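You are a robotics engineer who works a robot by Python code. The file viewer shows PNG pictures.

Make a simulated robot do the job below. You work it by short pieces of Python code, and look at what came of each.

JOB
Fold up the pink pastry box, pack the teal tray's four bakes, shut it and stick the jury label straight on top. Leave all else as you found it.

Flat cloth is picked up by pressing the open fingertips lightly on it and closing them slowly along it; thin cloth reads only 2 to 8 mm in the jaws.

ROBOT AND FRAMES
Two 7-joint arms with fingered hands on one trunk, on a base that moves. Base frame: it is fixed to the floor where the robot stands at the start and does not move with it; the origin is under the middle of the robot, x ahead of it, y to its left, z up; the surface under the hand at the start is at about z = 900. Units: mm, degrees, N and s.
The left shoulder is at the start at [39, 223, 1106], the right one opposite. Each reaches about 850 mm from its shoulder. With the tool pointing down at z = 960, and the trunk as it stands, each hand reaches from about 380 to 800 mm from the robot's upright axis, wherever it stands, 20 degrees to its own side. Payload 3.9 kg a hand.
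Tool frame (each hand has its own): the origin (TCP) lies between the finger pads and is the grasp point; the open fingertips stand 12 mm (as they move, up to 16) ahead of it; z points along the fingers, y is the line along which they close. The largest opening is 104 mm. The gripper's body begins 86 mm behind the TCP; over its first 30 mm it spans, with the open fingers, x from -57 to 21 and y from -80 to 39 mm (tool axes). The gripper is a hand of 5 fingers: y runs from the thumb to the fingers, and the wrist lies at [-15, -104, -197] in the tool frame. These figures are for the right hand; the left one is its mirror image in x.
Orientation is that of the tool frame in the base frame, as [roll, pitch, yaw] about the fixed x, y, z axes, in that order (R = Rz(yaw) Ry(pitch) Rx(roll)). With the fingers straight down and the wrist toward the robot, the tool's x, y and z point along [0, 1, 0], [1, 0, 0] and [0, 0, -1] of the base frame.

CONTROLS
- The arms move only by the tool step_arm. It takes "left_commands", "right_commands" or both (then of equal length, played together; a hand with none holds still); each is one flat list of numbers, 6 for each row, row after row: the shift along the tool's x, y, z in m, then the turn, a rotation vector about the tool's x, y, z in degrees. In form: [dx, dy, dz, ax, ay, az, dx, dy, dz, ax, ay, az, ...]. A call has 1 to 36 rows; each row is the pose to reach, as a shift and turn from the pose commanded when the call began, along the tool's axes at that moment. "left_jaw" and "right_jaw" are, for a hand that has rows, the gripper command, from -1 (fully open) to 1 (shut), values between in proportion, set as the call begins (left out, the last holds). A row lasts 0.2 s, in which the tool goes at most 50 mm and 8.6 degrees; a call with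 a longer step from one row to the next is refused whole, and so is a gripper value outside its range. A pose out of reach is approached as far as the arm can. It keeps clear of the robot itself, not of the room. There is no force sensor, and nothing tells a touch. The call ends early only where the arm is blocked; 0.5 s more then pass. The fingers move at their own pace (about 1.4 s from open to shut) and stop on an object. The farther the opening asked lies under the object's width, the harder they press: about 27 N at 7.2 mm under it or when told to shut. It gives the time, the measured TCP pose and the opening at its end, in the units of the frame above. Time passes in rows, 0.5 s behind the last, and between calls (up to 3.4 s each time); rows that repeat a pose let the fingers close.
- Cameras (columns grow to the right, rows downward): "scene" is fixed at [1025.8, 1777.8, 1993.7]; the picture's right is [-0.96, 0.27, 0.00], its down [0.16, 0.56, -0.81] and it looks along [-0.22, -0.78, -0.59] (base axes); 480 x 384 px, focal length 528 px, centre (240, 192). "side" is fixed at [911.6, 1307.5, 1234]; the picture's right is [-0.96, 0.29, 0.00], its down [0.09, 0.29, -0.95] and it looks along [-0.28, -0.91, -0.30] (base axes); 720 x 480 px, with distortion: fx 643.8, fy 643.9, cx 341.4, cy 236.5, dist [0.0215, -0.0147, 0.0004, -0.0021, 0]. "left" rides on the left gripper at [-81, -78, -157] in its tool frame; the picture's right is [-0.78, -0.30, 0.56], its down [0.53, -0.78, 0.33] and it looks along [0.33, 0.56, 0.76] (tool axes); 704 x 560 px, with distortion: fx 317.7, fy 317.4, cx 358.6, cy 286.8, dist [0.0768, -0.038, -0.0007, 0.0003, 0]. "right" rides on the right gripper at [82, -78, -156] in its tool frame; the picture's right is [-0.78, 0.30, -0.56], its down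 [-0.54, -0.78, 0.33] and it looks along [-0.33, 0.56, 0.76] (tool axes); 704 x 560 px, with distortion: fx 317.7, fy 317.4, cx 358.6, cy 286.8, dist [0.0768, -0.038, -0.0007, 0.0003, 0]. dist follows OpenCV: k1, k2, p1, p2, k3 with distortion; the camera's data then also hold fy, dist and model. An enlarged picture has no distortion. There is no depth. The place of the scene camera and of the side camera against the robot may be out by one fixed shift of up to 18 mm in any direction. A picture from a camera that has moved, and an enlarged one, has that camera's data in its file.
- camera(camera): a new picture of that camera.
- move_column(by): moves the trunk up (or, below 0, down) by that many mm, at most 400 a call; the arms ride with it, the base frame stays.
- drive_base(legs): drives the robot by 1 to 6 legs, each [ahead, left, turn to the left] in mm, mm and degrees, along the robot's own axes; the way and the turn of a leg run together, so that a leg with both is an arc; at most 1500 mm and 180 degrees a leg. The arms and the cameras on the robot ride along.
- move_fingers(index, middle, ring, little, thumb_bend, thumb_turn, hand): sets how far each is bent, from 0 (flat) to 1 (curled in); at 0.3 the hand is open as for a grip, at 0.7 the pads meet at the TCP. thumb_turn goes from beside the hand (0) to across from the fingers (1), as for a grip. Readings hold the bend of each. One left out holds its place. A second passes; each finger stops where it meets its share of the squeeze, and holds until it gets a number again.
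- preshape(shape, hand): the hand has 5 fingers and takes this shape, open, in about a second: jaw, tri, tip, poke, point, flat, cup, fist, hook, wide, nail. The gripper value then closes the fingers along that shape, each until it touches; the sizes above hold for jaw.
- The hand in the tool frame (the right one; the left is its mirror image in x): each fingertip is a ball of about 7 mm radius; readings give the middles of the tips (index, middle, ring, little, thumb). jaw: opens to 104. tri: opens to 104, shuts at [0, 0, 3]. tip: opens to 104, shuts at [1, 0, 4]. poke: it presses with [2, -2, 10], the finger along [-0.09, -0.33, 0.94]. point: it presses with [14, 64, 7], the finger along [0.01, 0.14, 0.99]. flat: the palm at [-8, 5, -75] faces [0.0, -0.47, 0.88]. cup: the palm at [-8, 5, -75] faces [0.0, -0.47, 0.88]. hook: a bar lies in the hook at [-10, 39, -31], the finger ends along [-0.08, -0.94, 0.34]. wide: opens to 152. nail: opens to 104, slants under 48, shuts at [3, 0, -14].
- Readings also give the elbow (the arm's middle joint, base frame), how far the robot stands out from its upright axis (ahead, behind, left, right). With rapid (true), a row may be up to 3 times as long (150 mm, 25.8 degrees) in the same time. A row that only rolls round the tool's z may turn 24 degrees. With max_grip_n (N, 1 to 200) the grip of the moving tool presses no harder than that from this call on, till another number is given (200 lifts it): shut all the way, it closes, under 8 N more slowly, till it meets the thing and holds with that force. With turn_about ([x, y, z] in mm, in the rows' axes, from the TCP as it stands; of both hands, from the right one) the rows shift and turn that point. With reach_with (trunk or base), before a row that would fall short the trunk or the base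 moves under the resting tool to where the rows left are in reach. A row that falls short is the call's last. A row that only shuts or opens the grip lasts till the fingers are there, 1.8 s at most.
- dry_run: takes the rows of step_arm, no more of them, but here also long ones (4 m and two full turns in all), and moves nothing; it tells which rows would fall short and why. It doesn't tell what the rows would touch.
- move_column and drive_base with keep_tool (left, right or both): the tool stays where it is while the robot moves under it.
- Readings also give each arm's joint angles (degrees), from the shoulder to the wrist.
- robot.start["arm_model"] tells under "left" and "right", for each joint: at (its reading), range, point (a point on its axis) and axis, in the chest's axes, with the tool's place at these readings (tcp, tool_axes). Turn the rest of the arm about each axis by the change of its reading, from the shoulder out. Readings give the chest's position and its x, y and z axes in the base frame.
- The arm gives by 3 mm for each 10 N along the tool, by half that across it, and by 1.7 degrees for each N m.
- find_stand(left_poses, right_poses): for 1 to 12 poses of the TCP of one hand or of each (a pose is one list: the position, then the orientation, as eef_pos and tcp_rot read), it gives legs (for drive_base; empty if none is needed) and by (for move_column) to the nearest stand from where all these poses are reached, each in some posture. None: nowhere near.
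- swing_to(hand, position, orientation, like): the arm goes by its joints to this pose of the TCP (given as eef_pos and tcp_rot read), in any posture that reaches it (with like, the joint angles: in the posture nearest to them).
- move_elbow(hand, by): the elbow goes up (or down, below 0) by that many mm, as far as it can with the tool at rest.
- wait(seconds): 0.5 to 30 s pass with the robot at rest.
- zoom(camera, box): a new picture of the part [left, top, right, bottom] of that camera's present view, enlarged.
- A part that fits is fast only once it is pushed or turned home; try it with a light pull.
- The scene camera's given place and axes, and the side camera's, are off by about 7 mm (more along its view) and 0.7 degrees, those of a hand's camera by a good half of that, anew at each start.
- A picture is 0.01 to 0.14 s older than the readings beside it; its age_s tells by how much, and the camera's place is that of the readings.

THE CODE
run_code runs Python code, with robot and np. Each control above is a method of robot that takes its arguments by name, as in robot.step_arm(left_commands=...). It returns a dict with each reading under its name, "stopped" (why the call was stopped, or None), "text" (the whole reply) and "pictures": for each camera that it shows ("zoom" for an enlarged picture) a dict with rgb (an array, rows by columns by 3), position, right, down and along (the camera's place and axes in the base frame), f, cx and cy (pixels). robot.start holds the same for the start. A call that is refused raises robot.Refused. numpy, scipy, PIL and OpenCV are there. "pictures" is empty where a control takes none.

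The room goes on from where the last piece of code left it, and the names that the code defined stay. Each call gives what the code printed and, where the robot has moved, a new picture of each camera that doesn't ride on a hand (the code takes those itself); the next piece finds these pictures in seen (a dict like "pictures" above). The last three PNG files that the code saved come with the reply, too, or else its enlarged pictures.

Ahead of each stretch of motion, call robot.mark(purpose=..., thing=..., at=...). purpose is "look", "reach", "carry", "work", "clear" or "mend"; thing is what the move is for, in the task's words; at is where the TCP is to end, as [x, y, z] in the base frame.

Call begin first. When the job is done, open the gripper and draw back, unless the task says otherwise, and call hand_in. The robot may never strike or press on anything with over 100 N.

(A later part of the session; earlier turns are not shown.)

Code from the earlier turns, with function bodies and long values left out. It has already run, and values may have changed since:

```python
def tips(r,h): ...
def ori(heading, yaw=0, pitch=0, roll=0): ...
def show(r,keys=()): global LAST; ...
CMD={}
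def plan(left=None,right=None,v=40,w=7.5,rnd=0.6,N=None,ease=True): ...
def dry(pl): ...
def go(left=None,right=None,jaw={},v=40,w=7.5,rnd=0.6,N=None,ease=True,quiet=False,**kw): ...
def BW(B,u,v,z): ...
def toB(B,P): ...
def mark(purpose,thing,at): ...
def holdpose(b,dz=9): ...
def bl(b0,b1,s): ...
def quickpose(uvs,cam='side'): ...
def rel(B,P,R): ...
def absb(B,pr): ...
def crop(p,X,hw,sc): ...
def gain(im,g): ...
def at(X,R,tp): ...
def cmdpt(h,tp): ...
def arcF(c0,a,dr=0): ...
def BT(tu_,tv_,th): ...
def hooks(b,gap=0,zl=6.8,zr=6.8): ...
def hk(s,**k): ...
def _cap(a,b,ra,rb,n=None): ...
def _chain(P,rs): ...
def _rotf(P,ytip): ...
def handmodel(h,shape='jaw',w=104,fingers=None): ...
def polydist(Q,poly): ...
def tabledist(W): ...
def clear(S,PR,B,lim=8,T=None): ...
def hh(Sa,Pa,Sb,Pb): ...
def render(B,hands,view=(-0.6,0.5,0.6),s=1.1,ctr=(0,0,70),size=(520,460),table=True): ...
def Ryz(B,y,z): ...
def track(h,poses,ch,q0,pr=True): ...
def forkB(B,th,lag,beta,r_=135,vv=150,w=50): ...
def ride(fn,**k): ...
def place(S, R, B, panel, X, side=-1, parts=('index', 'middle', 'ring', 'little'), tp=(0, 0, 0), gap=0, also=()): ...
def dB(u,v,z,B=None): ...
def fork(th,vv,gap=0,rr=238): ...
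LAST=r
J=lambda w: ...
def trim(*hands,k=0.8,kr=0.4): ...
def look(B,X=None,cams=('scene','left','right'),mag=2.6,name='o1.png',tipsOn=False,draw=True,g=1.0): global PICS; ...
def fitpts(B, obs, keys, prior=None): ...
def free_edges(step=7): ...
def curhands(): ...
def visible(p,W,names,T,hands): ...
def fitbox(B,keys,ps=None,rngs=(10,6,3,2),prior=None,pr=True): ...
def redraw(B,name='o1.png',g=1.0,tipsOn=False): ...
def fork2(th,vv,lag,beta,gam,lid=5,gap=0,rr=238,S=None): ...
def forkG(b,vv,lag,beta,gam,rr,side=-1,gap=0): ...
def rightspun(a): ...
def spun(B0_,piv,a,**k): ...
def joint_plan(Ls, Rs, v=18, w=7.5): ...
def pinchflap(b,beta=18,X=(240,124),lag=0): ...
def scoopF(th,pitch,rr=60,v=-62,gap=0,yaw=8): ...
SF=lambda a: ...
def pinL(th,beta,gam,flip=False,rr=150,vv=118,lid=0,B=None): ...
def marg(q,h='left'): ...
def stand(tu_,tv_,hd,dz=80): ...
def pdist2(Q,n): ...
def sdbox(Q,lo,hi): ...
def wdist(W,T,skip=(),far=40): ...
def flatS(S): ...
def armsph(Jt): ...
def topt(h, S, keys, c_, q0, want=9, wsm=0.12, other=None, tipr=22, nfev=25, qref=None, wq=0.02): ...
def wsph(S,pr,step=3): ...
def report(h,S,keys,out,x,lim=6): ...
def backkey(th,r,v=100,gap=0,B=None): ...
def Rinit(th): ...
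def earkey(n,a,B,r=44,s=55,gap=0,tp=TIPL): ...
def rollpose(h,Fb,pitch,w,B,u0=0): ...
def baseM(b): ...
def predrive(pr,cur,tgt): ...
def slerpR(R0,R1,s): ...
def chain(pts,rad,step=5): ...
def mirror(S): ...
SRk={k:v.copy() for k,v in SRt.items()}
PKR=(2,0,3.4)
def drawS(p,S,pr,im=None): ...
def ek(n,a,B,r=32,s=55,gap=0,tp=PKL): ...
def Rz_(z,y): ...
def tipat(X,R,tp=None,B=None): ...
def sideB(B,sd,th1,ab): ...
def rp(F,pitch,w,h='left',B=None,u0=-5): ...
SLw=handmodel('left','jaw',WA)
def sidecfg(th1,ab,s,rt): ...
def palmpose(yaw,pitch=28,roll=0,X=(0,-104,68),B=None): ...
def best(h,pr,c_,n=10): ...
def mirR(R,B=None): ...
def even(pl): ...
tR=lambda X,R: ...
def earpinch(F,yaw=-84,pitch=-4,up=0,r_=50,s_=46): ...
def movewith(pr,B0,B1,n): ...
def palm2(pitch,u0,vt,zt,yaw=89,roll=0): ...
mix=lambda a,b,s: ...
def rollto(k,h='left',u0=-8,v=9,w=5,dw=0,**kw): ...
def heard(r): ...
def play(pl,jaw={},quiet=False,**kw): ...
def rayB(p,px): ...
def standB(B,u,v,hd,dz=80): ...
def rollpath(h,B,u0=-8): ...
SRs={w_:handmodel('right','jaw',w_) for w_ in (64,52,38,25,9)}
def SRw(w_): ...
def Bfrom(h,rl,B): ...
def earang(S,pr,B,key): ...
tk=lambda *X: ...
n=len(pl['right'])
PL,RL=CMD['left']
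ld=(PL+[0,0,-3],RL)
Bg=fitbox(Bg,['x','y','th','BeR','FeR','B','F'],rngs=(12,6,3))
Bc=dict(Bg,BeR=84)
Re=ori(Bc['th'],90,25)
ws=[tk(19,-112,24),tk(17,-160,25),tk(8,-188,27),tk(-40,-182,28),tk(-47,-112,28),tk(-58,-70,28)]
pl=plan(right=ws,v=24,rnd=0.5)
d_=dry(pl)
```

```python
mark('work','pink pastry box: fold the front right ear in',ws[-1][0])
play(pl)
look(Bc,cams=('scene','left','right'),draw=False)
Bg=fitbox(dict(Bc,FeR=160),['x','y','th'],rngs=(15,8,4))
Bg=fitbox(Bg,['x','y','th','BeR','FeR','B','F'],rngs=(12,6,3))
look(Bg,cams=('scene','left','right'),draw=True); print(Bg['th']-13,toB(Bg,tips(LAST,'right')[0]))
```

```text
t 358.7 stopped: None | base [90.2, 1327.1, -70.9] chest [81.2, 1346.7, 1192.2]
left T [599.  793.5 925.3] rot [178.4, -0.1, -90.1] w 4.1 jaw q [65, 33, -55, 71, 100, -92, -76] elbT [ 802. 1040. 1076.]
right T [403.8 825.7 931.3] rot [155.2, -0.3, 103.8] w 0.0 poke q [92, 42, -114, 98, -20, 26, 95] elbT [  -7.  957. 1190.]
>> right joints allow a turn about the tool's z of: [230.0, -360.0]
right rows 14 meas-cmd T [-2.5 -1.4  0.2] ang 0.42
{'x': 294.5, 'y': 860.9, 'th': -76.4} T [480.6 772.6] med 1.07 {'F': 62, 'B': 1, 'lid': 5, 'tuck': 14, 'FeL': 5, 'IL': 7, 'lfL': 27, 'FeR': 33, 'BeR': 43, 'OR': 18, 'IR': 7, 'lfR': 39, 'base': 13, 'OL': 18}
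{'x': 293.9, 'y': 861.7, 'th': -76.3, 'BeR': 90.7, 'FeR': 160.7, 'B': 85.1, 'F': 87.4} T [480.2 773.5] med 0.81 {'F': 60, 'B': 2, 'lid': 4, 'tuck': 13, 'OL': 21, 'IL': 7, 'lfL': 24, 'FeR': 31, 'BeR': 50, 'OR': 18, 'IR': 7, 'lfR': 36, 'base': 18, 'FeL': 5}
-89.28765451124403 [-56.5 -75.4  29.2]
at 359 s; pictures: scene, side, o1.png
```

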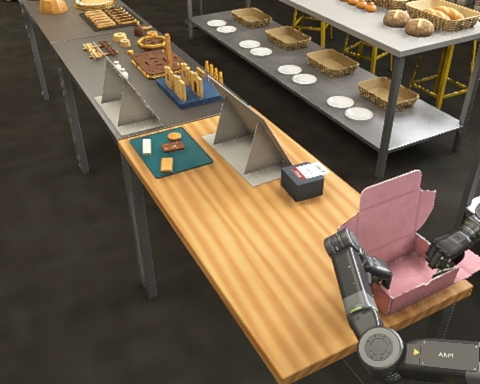

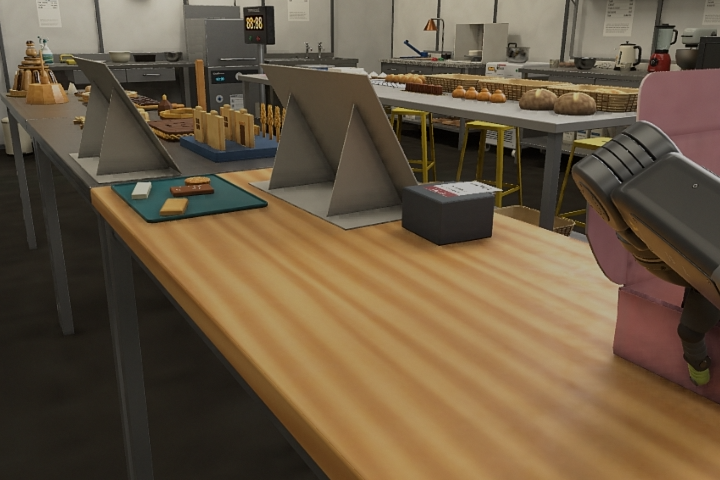

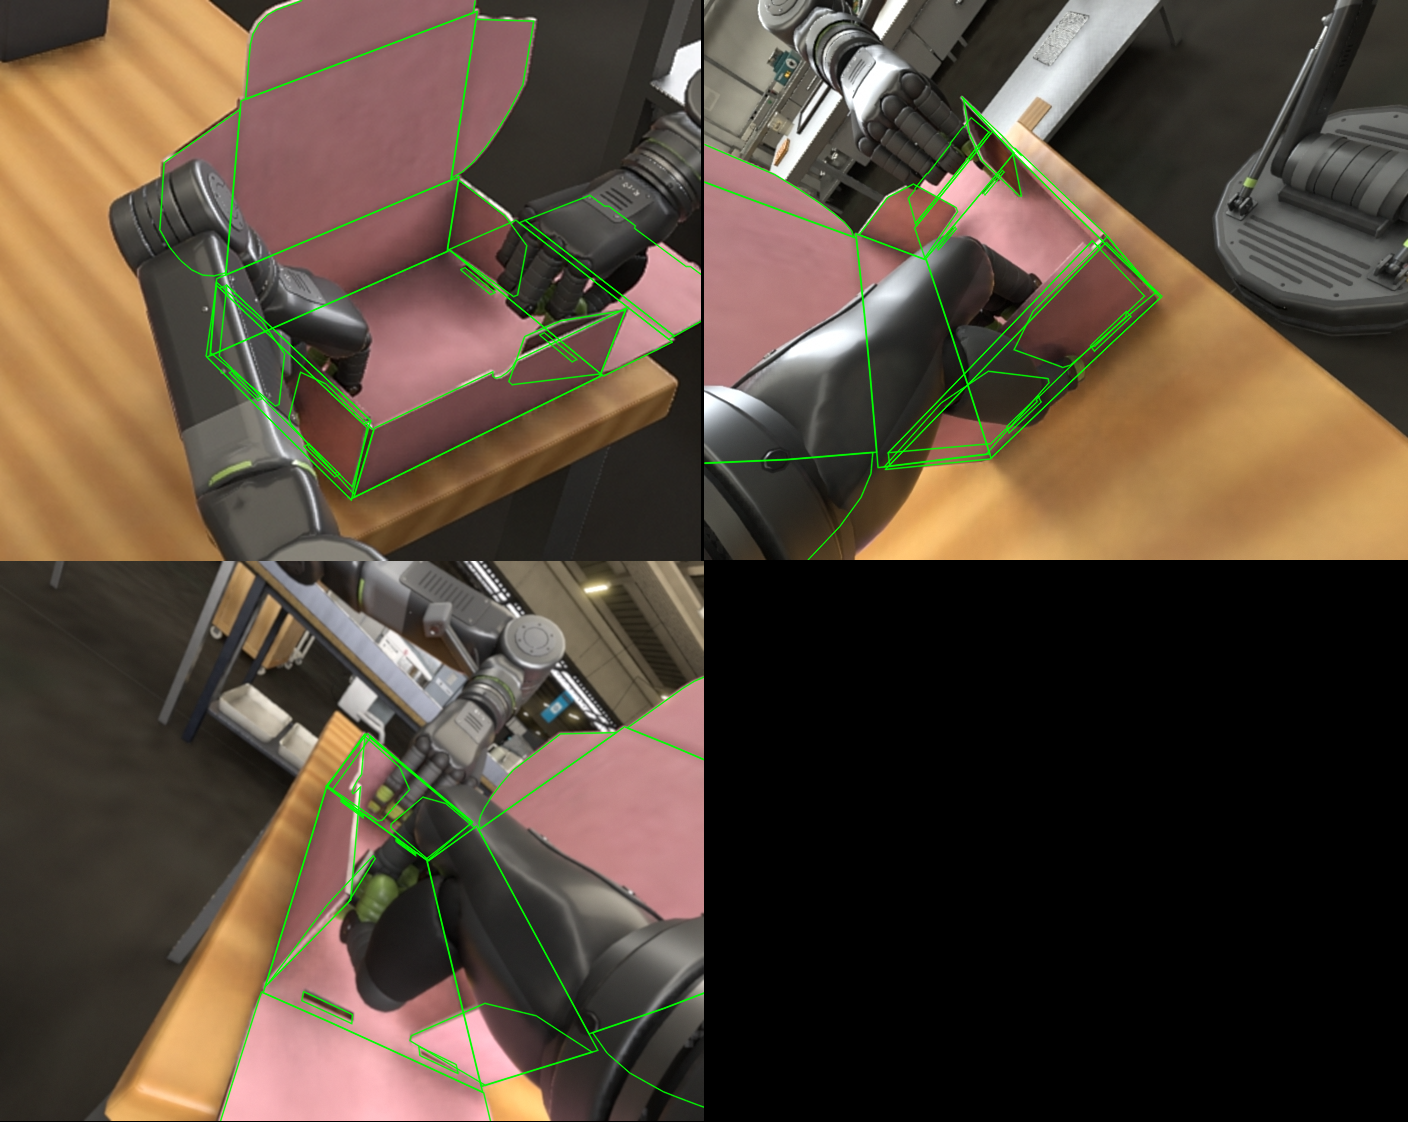

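```python
Bc=dict(Bg,FeR=88,BeR=90); Re=ori(Bc['th'],90,25)
ws1=[tk(-62,-66,28),tk(-50,-108,28),tk(-46,-165,32)]
pl1=plan(right=ws1,v=20,rnd=0.3); n=len(pl1['right'])
PL,RL=CMD['left']; lu=(PL+[0,0,10],RL); pl1['left']=[mix(CMD['left'],lu,max(0,(i+1-(n-3))/3)) for i in range(n)]
mark('work','pink pastry box: fold the front right ear in',ws1[-1][0])
d_=dry(pl1)
if 'every row' in d_['text']: play(pl1,quiet=True)
pre=(BW(Bc,-8,-328,2),ori(Bc['th'],90,56))
wr=[(BW(Bc,-32,-240,48),ori(Bc['th'],90,38)),(BW(Bc,-14,-312,36),ori(Bc['th'],90,50)),pre]
PL,RL=CMD['left']; Rh=ori(Bc['th'],-58,0)
wl=[(PL+[0,0,12],RL),(PL+[0,0,72],RL),(BW(Bc,-12,40,104),slerpR(RL,Rh,0.75)),(BW(Bc,-10,18,60),Rh),(BW(Bc,-10,16,24),Rh)]
pl=even(plan(left=wl,right=wr,v=24,rnd=0.4))
for i in range(len(pl['left'])): print(i,clear(SLw,pl['left'][i],Bc,8),clear(SRk,pl['right'][i],Bc,10))
print('open at pre',clear(handmodel('right','jaw',104),pre,Bc,25))
d_=dry(pl)
```

```text
DRY every row is in reach
left fingertips at the last pose, as now bent (base frame): [[395.0, 915.0, 926.0], [398.0, 899.0, 927.0], [402.0, 883.0, 931.0], [400.0, 868.0, 941.0], [415.0, 910.0, 927.0]]
right fingertips at the last pose, as now bent (base frame): [[120.0, 867.0, 932.0], [101.0, 850.0, 976.0], [99.0, 833.0, 983.0], [98.0, 821.0, 986.0], [100.0, 866.0, 970.0]]
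right rows 7 meas-cmd T [ 0.3  0.  -0.2] ang 0.24
left rows 7 meas-cmd T [-0.   1.9 -1.6] ang 0.33
0 {} {}
1 {} {}
2 {} {}
3 {} {}
4 {} {}
5 {} {}
6 {} {}
7 {} {}
8 {} {}
9 {} {}
10 {} {}
11 {} {}
12 {'index/base': 6.4, 'middle/base': 7.5, 'ring/base': 7.9, 'thumb/base': 7.5} {}
open at pre {}
DRY every row is in reach
left fingertips at the last pose, as now bent (base frame): [[297.0, 872.0, 920.0], [309.0, 863.0, 919.0], [323.0, 853.0, 924.0], [333.0, 843.0, 935.0], [315.0, 882.0, 921.0]]
right fingertips at the last pose, as now bent (base frame): [[-25.0, 795.0, 900.0], [-65.0, 773.0, 924.0], [-70.0, 755.0, 927.0], [-72.0, 743.0, 928.0], [-63.0, 789.0, 922.0]]
at 361 s; pictures: scene, side
```

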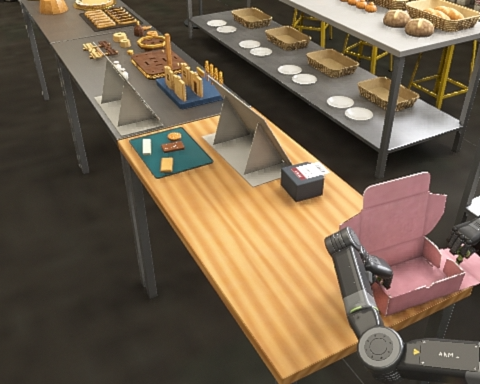

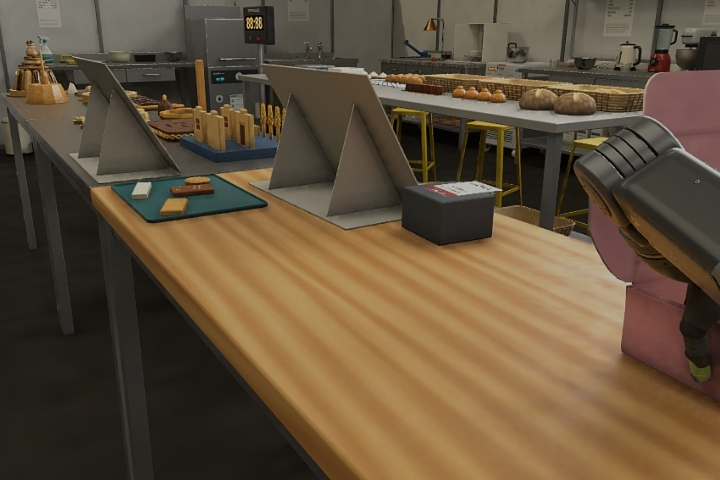

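```python
look(Bc,cams=('scene','side','left','right'),draw=False)
Bg=fitbox(Bc,['x','y','th'],rngs=(25,15,8,4))
Bg=fitbox(Bg,['x','y','th','BeR','FeR','B','F'],rngs=(10,6,3)); Bc=Bg
pre=(BW(Bc,-8,-328,2),ori(Bc['th'],90,56))
wr=[(BW(Bc,-32,-240,48),ori(Bc['th'],90,38)),(BW(Bc,-14,-312,36),ori(Bc['th'],90,50)),pre]
PL,RL=CMD['left']; Rh=ori(Bc['th'],-58,0)
wl=[(PL+[0,0,72],RL),(BW(Bc,-12,40,104),slerpR(RL,Rh,0.75)),(BW(Bc,-10,18,60),Rh),(BW(Bc,-10,16,24),Rh)]
pl=plan(left=wl,right=wr,v=24,rnd=0.4); pl['left']=[CMD['left'],(PL+[0,0,2],RL)]+list(pl['left']); pl=even(pl)
bad=[(i,clear(SLw,pl['left'][i],Bc,5),clear(SRk,pl['right'][i],Bc,8)) for i in range(len(pl['left']))]; bad=[b_ for b_ in bad if b_[1] or b_[2]]; print(bad)
d_=dry(pl)
if 'every row' in d_['text'] and not bad:
    mark('reach','pink pastry box: hold its floor, and reach for the right side panel',pre[0])
    play(pl,jaw={'left':J(64)})
    look(Bc,cams=('scene','side','left','right'),draw=False)
    Bg=fitbox(Bc,['x','y','th'],rngs=(15,8,4))
    Bg=fitbox(Bg,['x','y','th','BeR','FeR','B','F','OL'],rngs=(8,4,2))
    look(Bg,cams=('scene','left','right'),draw=True); print(Bg['th']-13)
```

```text
{'x': 284.9, 'y': 870.5, 'th': -82.5} T [473.4 784.1] med 1.36 {'F': 30, 'lid': 3, 'IL': 23, 'lfL': 34, 'FeR': 49, 'BeR': 46, 'OR': 17, 'IR': 11, 'lfR': 41, 'base': 27, 'B': 2, 'OL': 27, 'tuck': 14, 'FeL': 6, 'BeL': 6}
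{'x': 287.7, 'y': 875.2, 'th': -82.8, 'BeR': 87.6, 'FeR': 84.7, 'B': 83.3, 'F': 91.3} T [477.2 788.1] med 0.55 {'F': 38, 'lid': 3, 'tuck': 23, 'lfL': 39, 'FeR': 21, 'BeR': 48, 'OR': 33, 'IR': 22, 'lfR': 41, 'base': 21, 'B': 2, 'OL': 23, 'FeL': 6, 'BeL': 5, 'IL': 23}
[]
DRY every row is in reach
left fingertips at the last pose, as now bent (base frame): [[292.0, 885.0, 920.0], [302.0, 874.0, 919.0], [315.0, 863.0, 924.0], [324.0, 852.0, 935.0], [311.0, 893.0, 921.0]]
right fingertips at the last pose, as now bent (base frame): [[-37.0, 846.0, 900.0], [-79.0, 828.0, 925.0], [-86.0, 811.0, 927.0], [-89.0, 799.0, 928.0], [-75.0, 844.0, 922.0]]
t 364.8 stopped: None | base [90.2, 1327.2, -70.9] chest [81.2, 1346.2, 1193.7]
left T [494.2 797.9 924.4] rot [-179.8, 0.3, -51.1] w 62.2 jaw q [62, 33, -60, 96, 77, -68, -18] elbT [ 798. 1045. 1058.]
right T [151.9 831.1 901.4] rot [124.0, 0.1, 97.1] w 0.0 poke q [62, 66, -99, 74, 14, 76, 49] elbT [-110. 1072. 1115.]
>> left joints allow a turn about the tool's z of: [150.0, -180.0]
>> right joints allow a turn about the tool's z of: [270.0, -360.0]
left rows 14 meas-cmd T [0.1 1.5 0.4] ang 0.45
right rows 14 meas-cmd T [ 0.1  1.7 -0.6] ang 0.12
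{'x': 286.0, 'y': 880.9, 'th': -83.4} T [476.8 794. ] med 1.5 {'F': 43, 'B': 4, 'lid': 6, 'tuck': 43, 'BeL': 1, 'OL': 13, 'lfL': 73, 'FeR': 54, 'BeR': 60, 'OR': 19, 'IR': 55, 'lfR': 41, 'IL': 14, 'base': 11}
{'x': 286.5, 'y': 877.1, 'th': -84.2, 'BeR': 89.3, 'FeR': 85.5, 'B': 85.0, 'F': 86.4, 'OL': 88.4} T [476.4 790.2] med 0.39 {'F': 42, 'B': 4, 'lid': 6, 'tuck': 43, 'BeL': 1, 'OL': 20, 'lfL': 73, 'FeR': 60, 'BeR': 61, 'OR': 21, 'IR': 55, 'lfR': 46, 'IL': 13, 'base': 12}
-97.24524381173225
at 365 s; pictures: scene, side, o1.png
```

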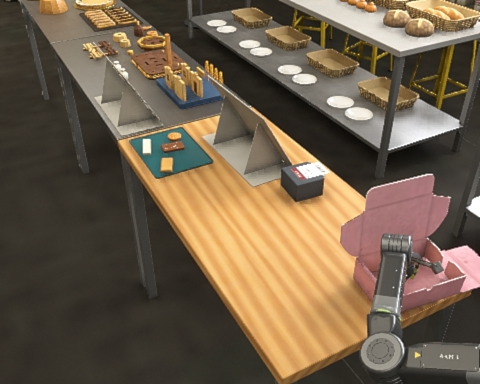

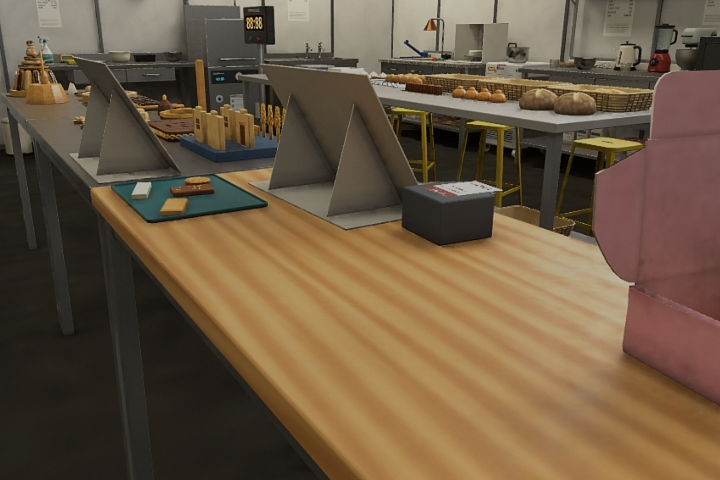

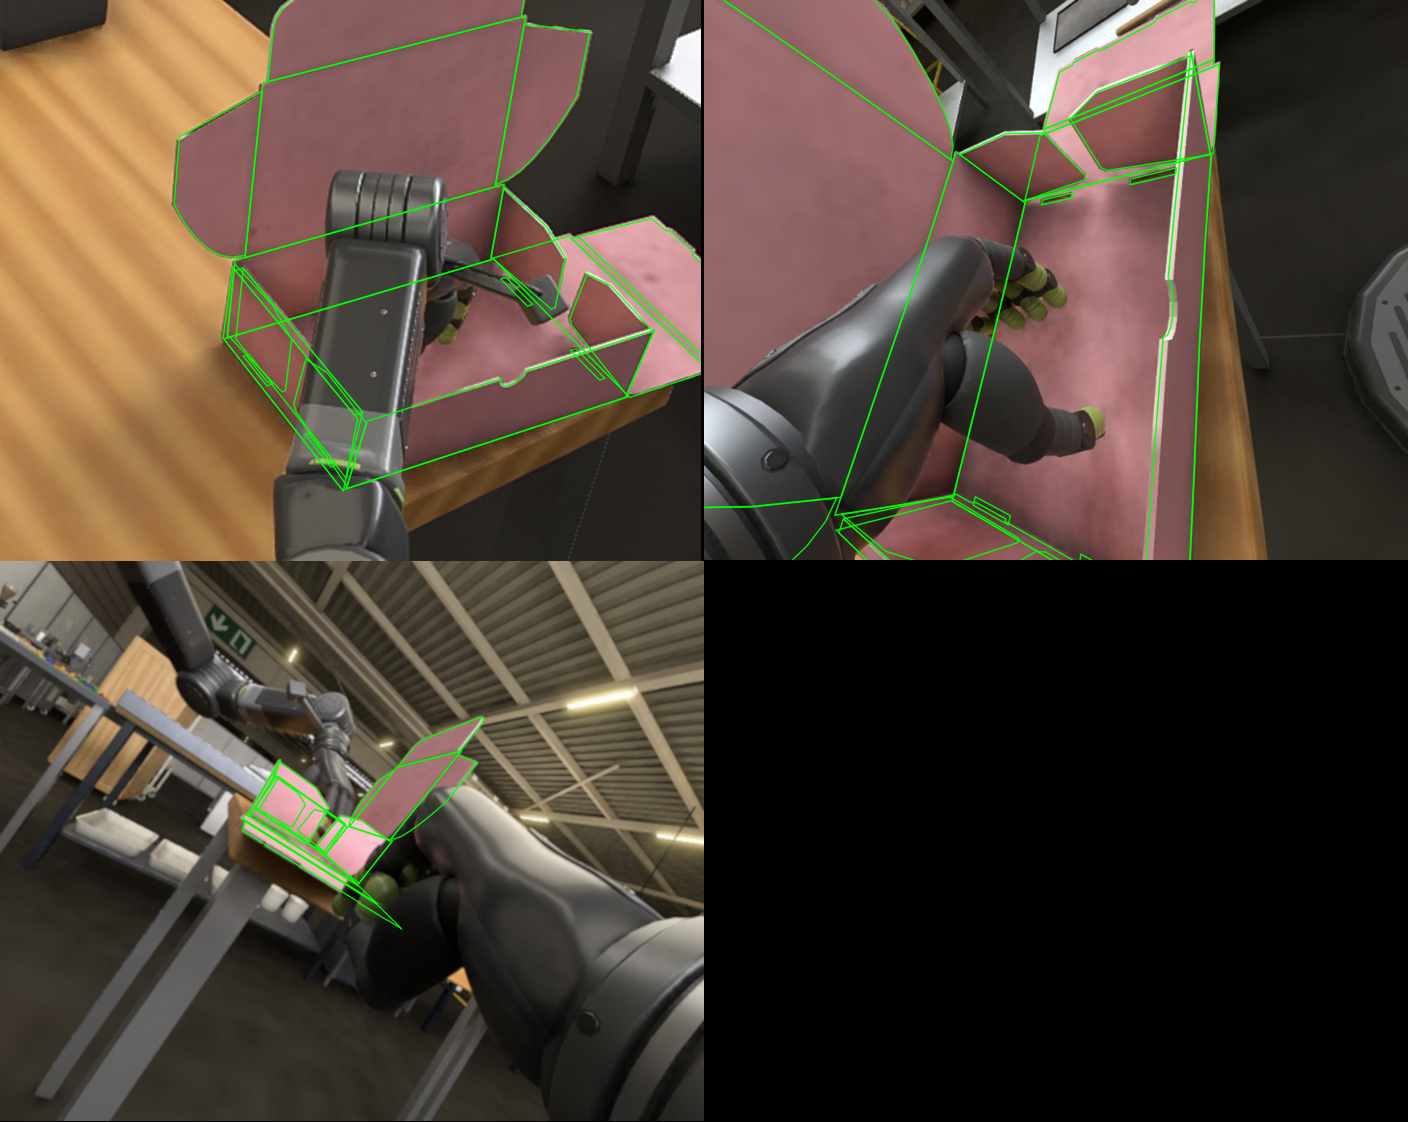

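```python
Bc=Bg; trim('left','right')
RP=rollpath('right',Bc)
r=None
hold=(BW(Bc,-8,16,8.5),ori(Bc['th'],-58,0))
wr=[rp((300,-40),60,'right',u0=-8)]+[p_ for p_,_ in RP[1:]]
plall=plan(right=wr,v=20,w=6); d_=dry(plall)
for p_,w_ in RP[:4]: print(clear(SRs[64],p_,dict(Bc,OR=80),20))
```

```text
Traceback (most recent call last):
  File "code182", line 5, in <module>
    wr=[rp((300,-40),60,'right',u0=-8)]+[p_ for p_,_ in RP[1:]]
        ~~^^^^^^^^^^^^^^^^^^^^^^^^^^^^
  File "code115", line 10, in rp
    def rp(F,pitch,w,h='left',B=None,u0=-5): return rollpose(h,F,pitch,w,B or Bc,u0)
                                                    ~~~~~~~~^^^^^^^^^^^^^^^^^^^^^^^^
  File "code89", line 10, in rollpose
    R=ori(B['th'],-90*sg,pitch); return at(BW(B,u0,sg*Fb[0],Fb[1]),R,(sg*11,w/2+7,4))
                                                                            ~^~
TypeError: unsupported operand type(s) for /: 'str' and 'int'
at 365 s; pictures: none, as the robot has not moved
```

```python
wr=[rp((296,-42),60,64,'right',u0=-8)]+[p_ for p_,_ in RP[1:]]
plall=plan(right=wr,v=24,w=7); print(len(plall['right'])); d_=dry(plall)
for p_,w_ in RP[:4]: print(clear(SRs[64],p_,dict(Bc,OR=80),20))
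print([clear(SRs[64],p_,Bc,12) for p_ in plall['right'][:6]])
print([round(hh(SLw,hold,SRw(w_),p_)) for p_,w_ in RP[4:]])
```

```text
29
DRY every row is in reach
right fingertips at the last pose, as now bent (base frame): [[166.0, 885.0, 928.0], [161.0, 873.0, 978.0], [159.0, 857.0, 987.0], [158.0, 844.0, 992.0], [161.0, 888.0, 972.0]]
{}
{}
{}
{}
[{}, {}, {}, {}, {}, {'middle/IR': 8.7}]
Traceback (most recent call last):
  File "code183", line 5, in <module>
    print([round(hh(SLw,hold,SRw(w_),p_)) for p_,w_ in RP[4:]])
           ~~~~~^^^^^^^^^^^^^^^^^^^^^^^^^
TypeError: type tuple doesn't define __round__ method
at 365 s; pictures: scene, side
```

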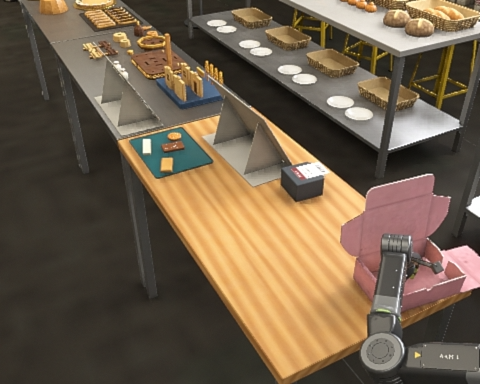

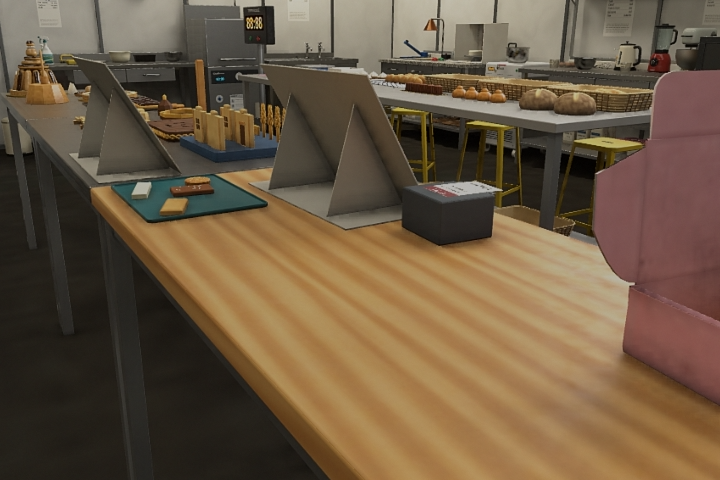

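```python
print([round(hh(SLw,hold,SRw(w_),p_)[0]) for p_,w_ in RP[4:]])
mark('reach','pink pastry box: right side panel',RP[1][0][0])
r=robot.preshape(shape='jaw',hand='right'); show(r)
pl=plan(right=wr[:2],v=24,w=7); n=len(pl['right']); pl['left']=[mix(CMD['left'],hold,min(1,(i+1)/4)) for i in range(n)]
play(pl,jaw={'right':J(64)})
mark('work','pink pastry box: raise the right side wall',RP[5][0][0])
go(right=[p_ for p_,_ in RP[2:6]],v=18,w=6)
Bg=dict(Bc,OR=75,TR=5,IR=5)
look(Bg,cams=('scene','left','right'),draw=False)
Bg=fitbox(Bg,['x','y','th','OR','TR','IR'],rngs=(20,12,6,3))
look(Bg,cams=('scene','left','right'),draw=True); print(Bg['th']-13)
```

```text
[154, 120, 94, 66, 49, 35, 33, 32, 38, 53]
t 365.7 stopped: None | base [90.2, 1327.1, -70.9] chest [81.2, 1346.3, 1193.7]
left T [494.2 797.9 924.5] rot [-179.8, 0.2, -51.1] w 62.2 jaw q [62, 33, -60, 96, 77, -68, -18] elbT [ 797. 1045. 1064.]
right T [151.8 831.3 901.7] rot [124.0, 0.1, 97.1] w 96.6 jaw q [62, 66, -99, 74, 14, 76, 49] elbT [-110. 1072. 1115.]
t 368.8 stopped: None | base [90.2, 1327.1, -70.9] chest [80.3, 1347.0, 1191.3]
left T [492.4 795.7 914.7] rot [180.0, -0.4, -52.2] w 58.4 jaw q [61, 33, -61, 94, 77, -67, -20] elbT [ 797. 1045. 1054.]
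right T [216.6 840.8 820.3] rot [118.3, 0.1, 95.8] w 64.8 jaw q [51, 53, -99, 64, 21, 78, 37] elbT [ -64. 1048. 1049.]
>> left joints allow a turn about the tool's z of: [150.0, -180.0]
>> right joints allow a turn about the tool's z of: [90.0, -240.0]
right rows 8 meas-cmd T [ 0.5 -1.6 -1.1] ang 0.32
left rows 8 meas-cmd T [-0.9 -0.4  6.2] ang 0.4
t 372.0 stopped: None | base [90.2, 1327.1, -70.9] chest [80.9, 1346.8, 1190.4]
left T [492.  795.4 914.5] rot [179.9, -0.5, -52.2] w 58.6 jaw q [62, 33, -62, 95, 78, -67, -20] elbT [ 798. 1043. 1056.]
right T [312.4 828.7 988.3] rot [112.2, -0.1, 95.9] w 64.8 jaw q [65, 60, -95, 95, 27, 54, 41] elbT [ -90. 1040. 1104.]
>> right joints allow a turn about the tool's z of: [60.0, -250.0]
right rows 14 meas-cmd T [-1.4 -1.3  1. ] ang 0.27
{'x': 288.0, 'y': 877.1, 'th': -84.7, 'OR': 77.9, 'TR': 9.0, 'IR': 1.3} T [478.  789.8] med 0.68 {'F': 42, 'B': 3, 'lid': 3, 'tuck': 10, 'BeL': 1, 'OL': 12, 'lfL': 25, 'FeR': 29, 'BeR': 34, 'OR': 32, 'IR': 61, 'lfR': 23, 'base': 13, 'IL': 7, 'FeL': 2}
-97.73652171361857
at 372 s; pictures: scene, side, o1.png
```

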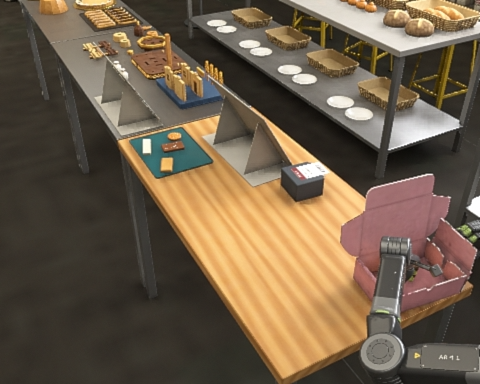

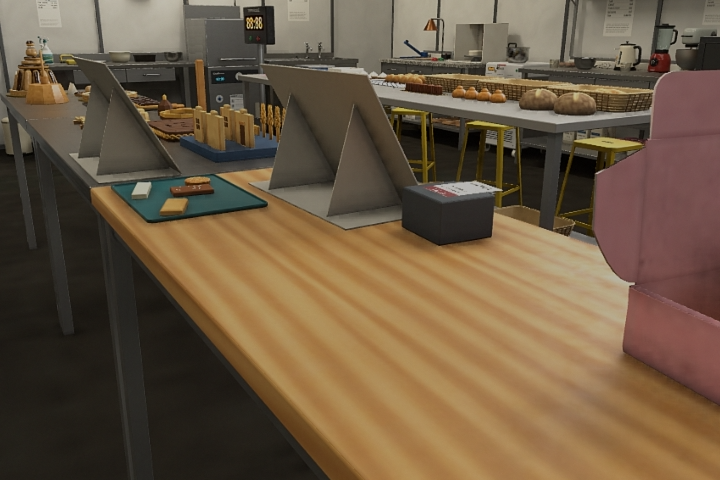

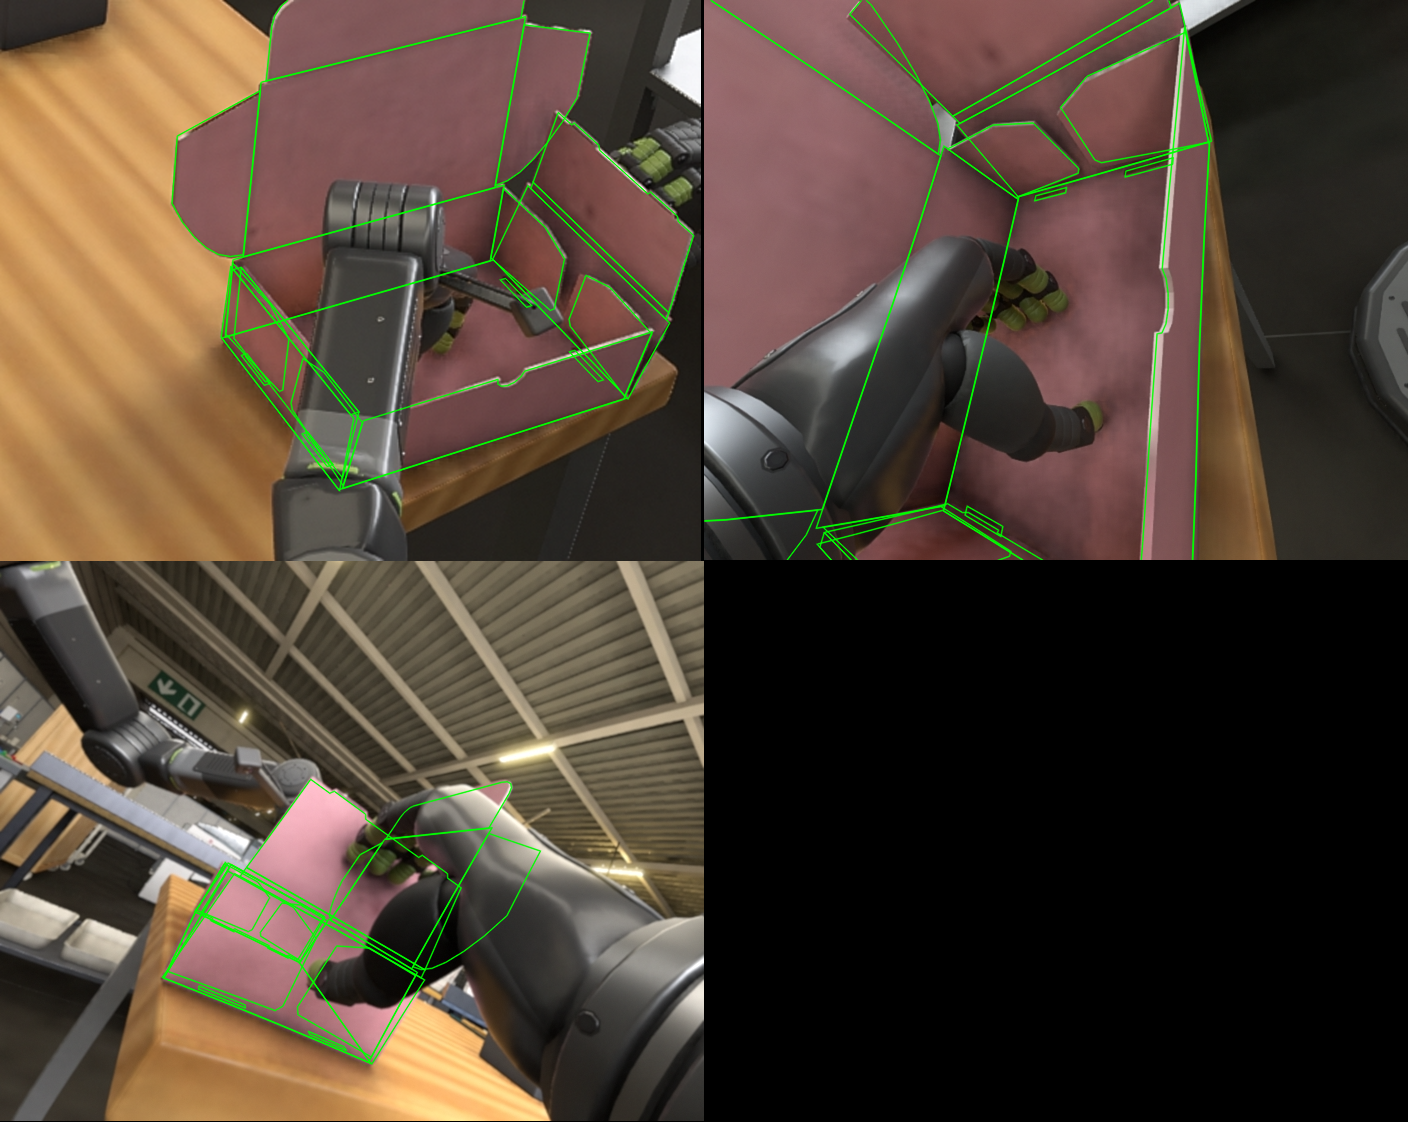

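```python
Bc=Bg; RP=rollpath('right',Bc)
mark('work','pink pastry box: roll the right inner wall over the ears',RP[7][0][0])
go(right=[p_ for p_,_ in RP[6:8]],v=12,w=5)
Bg=dict(Bc,OR=91,TR=22,IR=22)
look(Bg,cams=('scene','left','right'),draw=False)
Bg=fitbox(Bg,['x','y','th','OR','TR','IR','F','B','FeR','BeR'],rngs=(12,6,3,2))
look(Bg,cams=('scene','left','right'),draw=True); print(Bg['th']-13)
```

```text
t 373.6 stopped: None | base [90.1, 1327.1, -70.9] chest [80.8, 1346.9, 1190.4]
left T [492.  795.4 914.5] rot [179.9, -0.5, -52.2] w 58.9 jaw q [62, 33, -62, 95, 78, -67, -20] elbT [ 798. 1043. 1056.]
right T [364.1 822.8 988.1] rot [120.0, -0.1, 95.3] w 64.4 jaw q [70, 55, -96, 99, 25, 40, 44] elbT [ -73. 1017. 1109.]
>> right joints allow a turn about the tool's z of: [40.0, -260.0]
right rows 6 meas-cmd T [-1.6 -1.4 -0.1] ang 0.21
{'x': 287.6, 'y': 878.0, 'th': -84.5, 'OR': 90.4, 'TR': 37.5, 'IR': 6.1, 'F': 86.9, 'B': 85.0, 'FeR': 88.6, 'BeR': 90.2} T [477.8 790.8] med 0.49 {'F': 42, 'B': 3, 'lid': 3, 'tuck': 37, 'BeL': 1, 'OL': 13, 'lfL': 25, 'FeR': 26, 'BeR': 37, 'lfR': 36, 'base': 9, 'IL': 6, 'OR': 23, 'IR': 48, 'FeL': 4}
-97.45273543395362
at 374 s; pictures: scene, side, o1.png
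```

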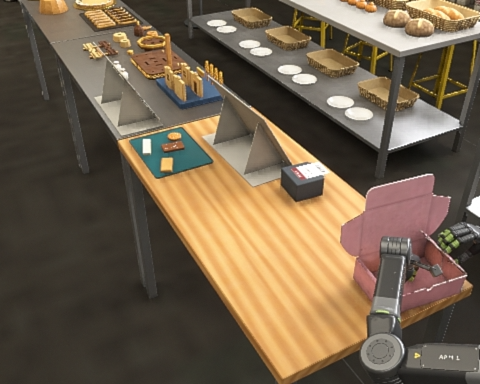

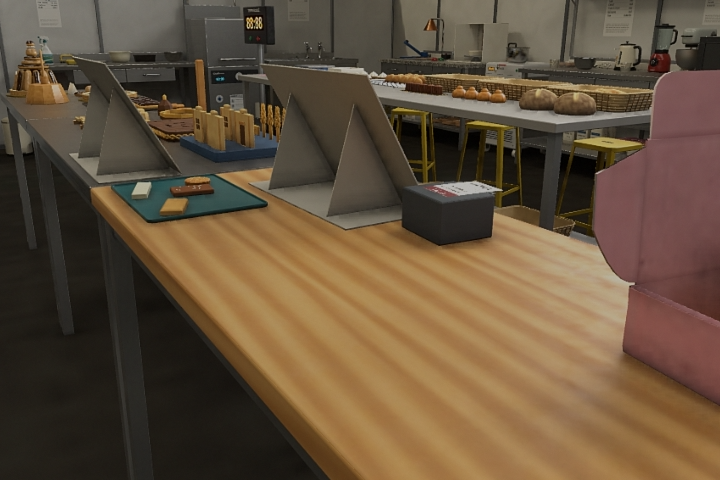

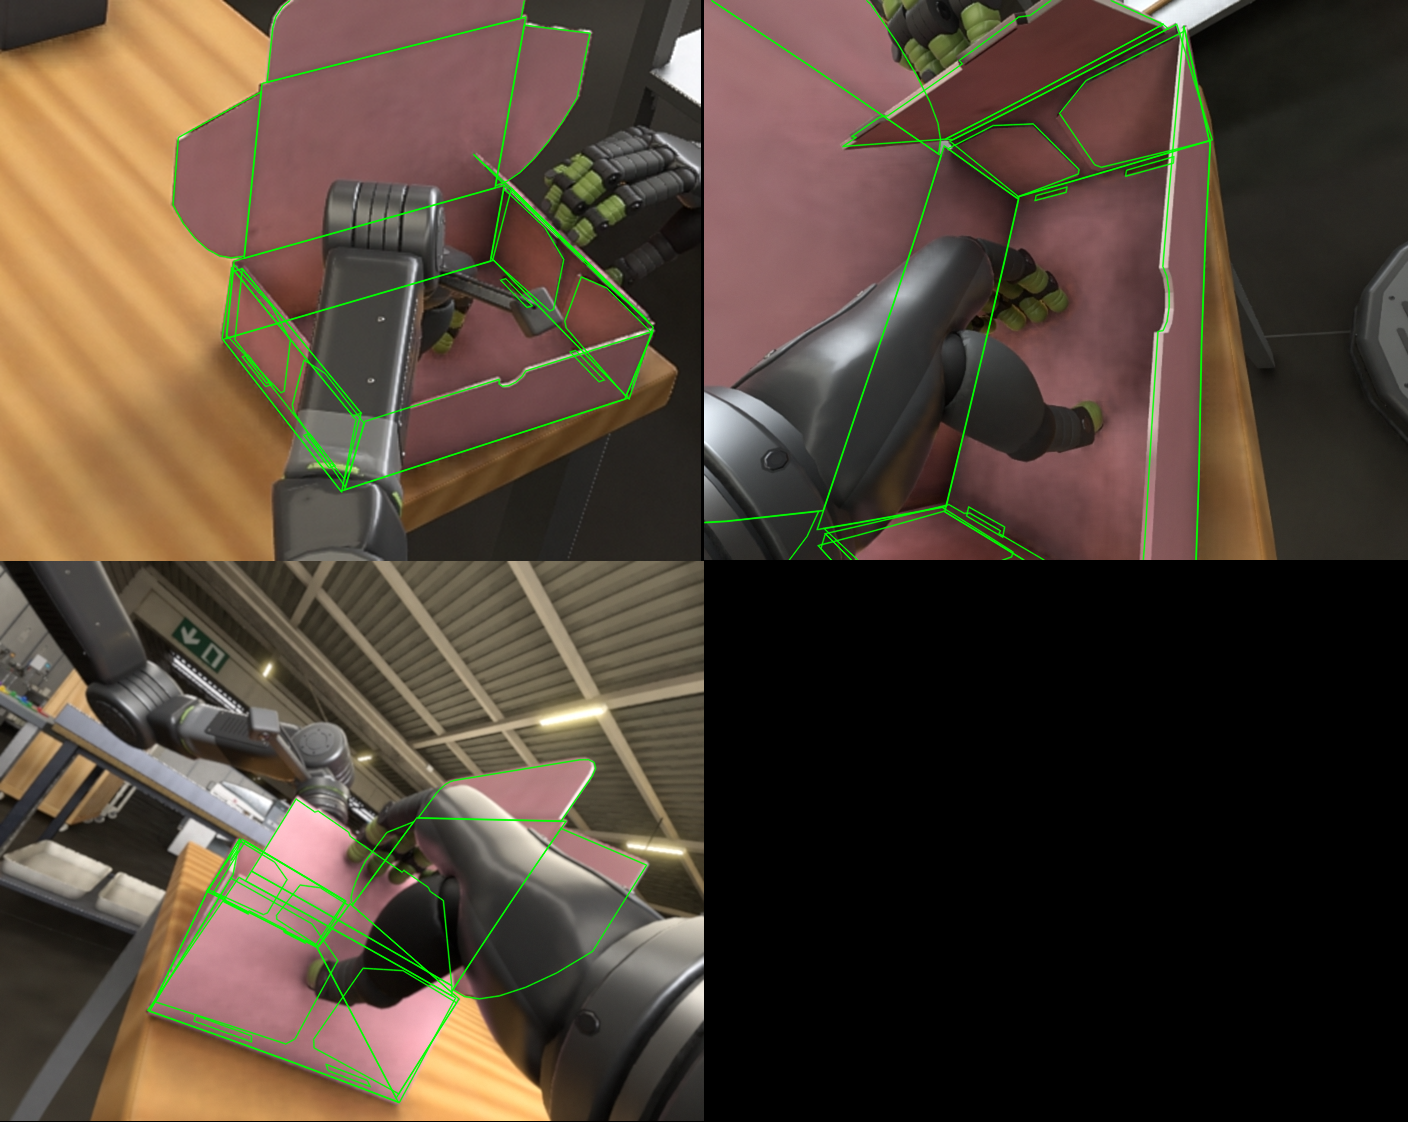

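```python
Bc=Bg; RP=rollpath('right',Bc)
mark('work','pink pastry box: roll the right inner wall over the ears',RP[10][0][0])
pl=plan(right=[p_ for p_,_ in RP[8:11]],v=11,w=5.5); d_=dry(pl)
if 'every row' in d_['text']:
    play(pl,jaw={'right':J(60)})
    Bg=dict(Bc,OR=90,TR=65,IR=52)
    look(Bg,cams=('scene','left','right'),draw=False)
    Bg=fitbox(Bg,['x','y','th','OR','TR','IR'],rngs=(12,6,3,2))
    look(Bg,cams=('scene','left','right'),draw=True); print(Bg['th']-13)
```

```text
DRY every row is in reach
right fingertips at the last pose, as now bent (base frame): [[223.0, 895.0, 963.0], [224.0, 878.0, 962.0], [227.0, 862.0, 966.0], [227.0, 846.0, 979.0], [148.0, 882.0, 943.0]]
t 376.1 stopped: None | base [90.2, 1327.2, -70.9] chest [80.8, 1346.6, 1190.1]
left T [492.8 795.4 914.4] rot [179.9, -0.5, -52.2] w 59.4 jaw q [62, 33, -62, 95, 78, -67, -20] elbT [ 798. 1043. 1056.]
right T [380.1 821.9 957. ] rot [164.8, 0.0, 95.6] w 47.7 jaw q [118, 34, -140, 105, 6, 16, 87] elbT [  20.  960. 1302.]
>> right joints allow a turn about the tool's z of: [210.0, -360.0]
right rows 10 meas-cmd T [ 0.2 -0.9  1. ] ang 0.26
{'x': 289.1, 'y': 878.4, 'th': -84.4, 'OR': 91.0, 'TR': 84.5, 'IR': 30.1} T [479.3 790.9] med 0.61 {'F': 42, 'B': 2, 'lid': 5, 'tuck': 13, 'BeL': 3, 'OL': 12, 'lfL': 48, 'BeR': 1, 'OR': 28, 'IR': 51, 'lfR': 25, 'IL': 18, 'FeR': 1, 'base': 5, 'FeL': 8}
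-97.44915921177362
at 376 s; pictures: scene, side, o1.png
```

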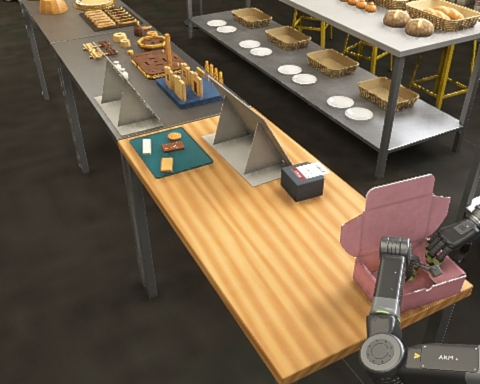

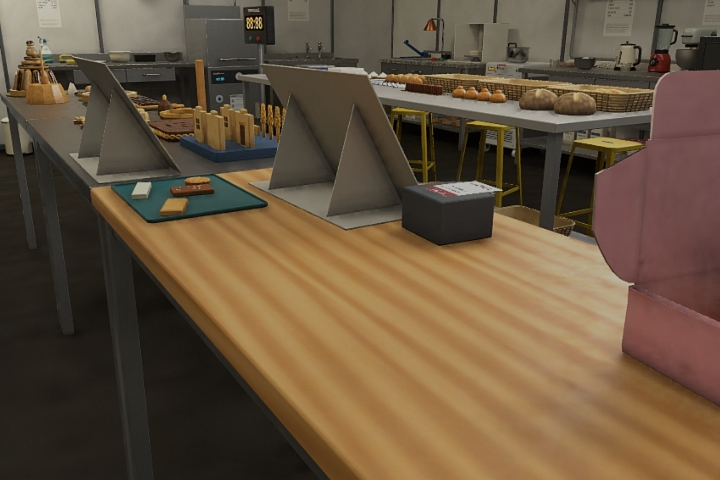

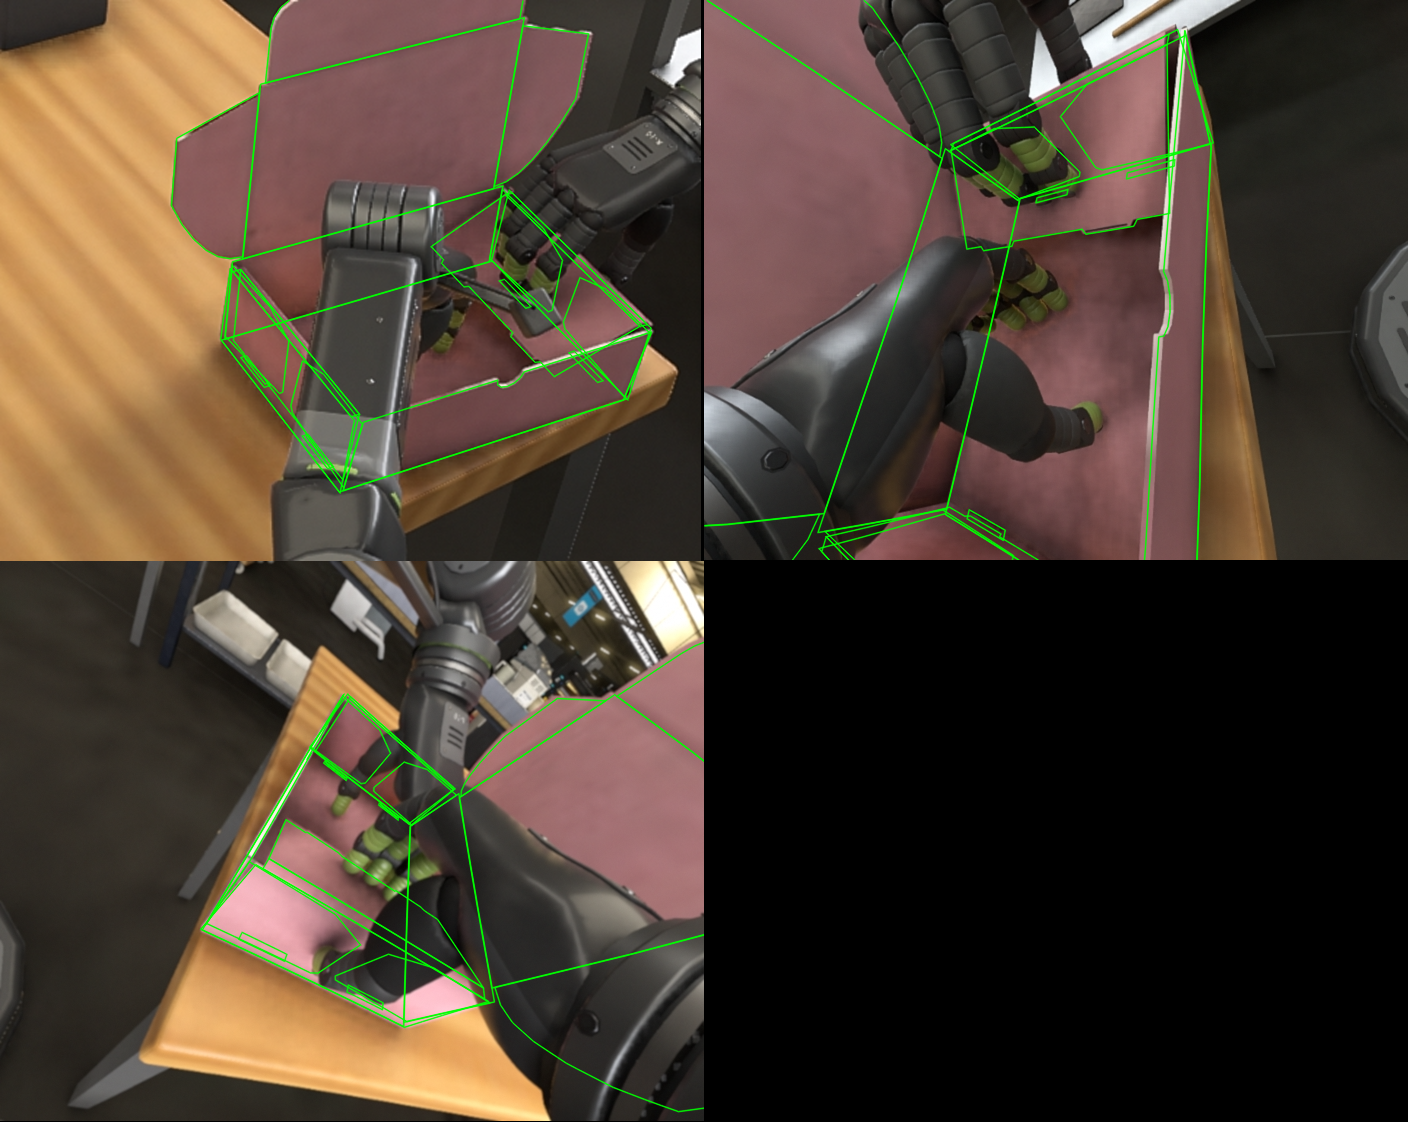

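```python
Bc=Bg; RP=rollpath('right',Bc)
pl=plan(right=[p_ for p_,_ in RP[11:]],v=8,w=5); d_=dry(pl)
if 'every row' in d_['text']:
    mark('work','pink pastry box: press the right inner wall into its slots',RP[-1][0][0])
    go(right=[RP[11][0]],jaw={'right':J(38)},v=8,w=5,quiet=True)
    go(right=[RP[12][0]],jaw={'right':J(25)},v=8,w=5)
    Bg=dict(Bc,OR=90,TR=88,IR=74)
    look(Bg,cams=('scene','left','right'),draw=False)
    Bg=fitbox(Bg,['x','y','th','OR','TR','IR'],rngs=(8,6,3,2))
    look(Bg,cams=('scene','left','right'),draw=True); print(Bg['th']-13)
```

```text
DRY every row is in reach
right fingertips at the last pose, as now bent (base frame): [[199.0, 893.0, 928.0], [201.0, 876.0, 928.0], [198.0, 860.0, 931.0], [201.0, 844.0, 944.0], [136.0, 881.0, 927.0]]
right rows 5 meas-cmd T [-0.6 -2.1  2.5] ang 0.47
t 378.8 stopped: None | base [90.1, 1327.1, -70.9] chest [82.2, 1348.3, 1190.9]
left T [492.6 795.4 914.4] rot [179.9, -0.5, -52.2] w 59.4 jaw q [62, 33, -62, 94, 78, -66, -20] elbT [ 797. 1043. 1061.]
right T [367.7 822.7 937.8] rot [-175.1, -0.3, 95.4] w 27.6 jaw q [125, 19, -147, 101, -17, 21, 121] elbT [  99.  953. 1347.]
>> right joints allow a turn about the tool's z of: [0.0, -330.0]
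right rows 2 meas-cmd T [-2.  -1.7  0.9] ang 0.35
{'x': 288.0, 'y': 877.9, 'th': -84.6, 'OR': 92.1, 'TR': 85.2, 'IR': 75.8} T [478.1 790.7] med 0.64 {'F': 42, 'B': 1, 'lid': 3, 'tuck': 7, 'BeL': 1, 'OL': 13, 'lfL': 26, 'OR': 19, 'IR': 24, 'lfR': 25, 'IL': 21, 'FeR': 7, 'FeL': 8, 'base': 5}
-97.58353852690247
at 379 s; pictures: scene, side, o1.png
```

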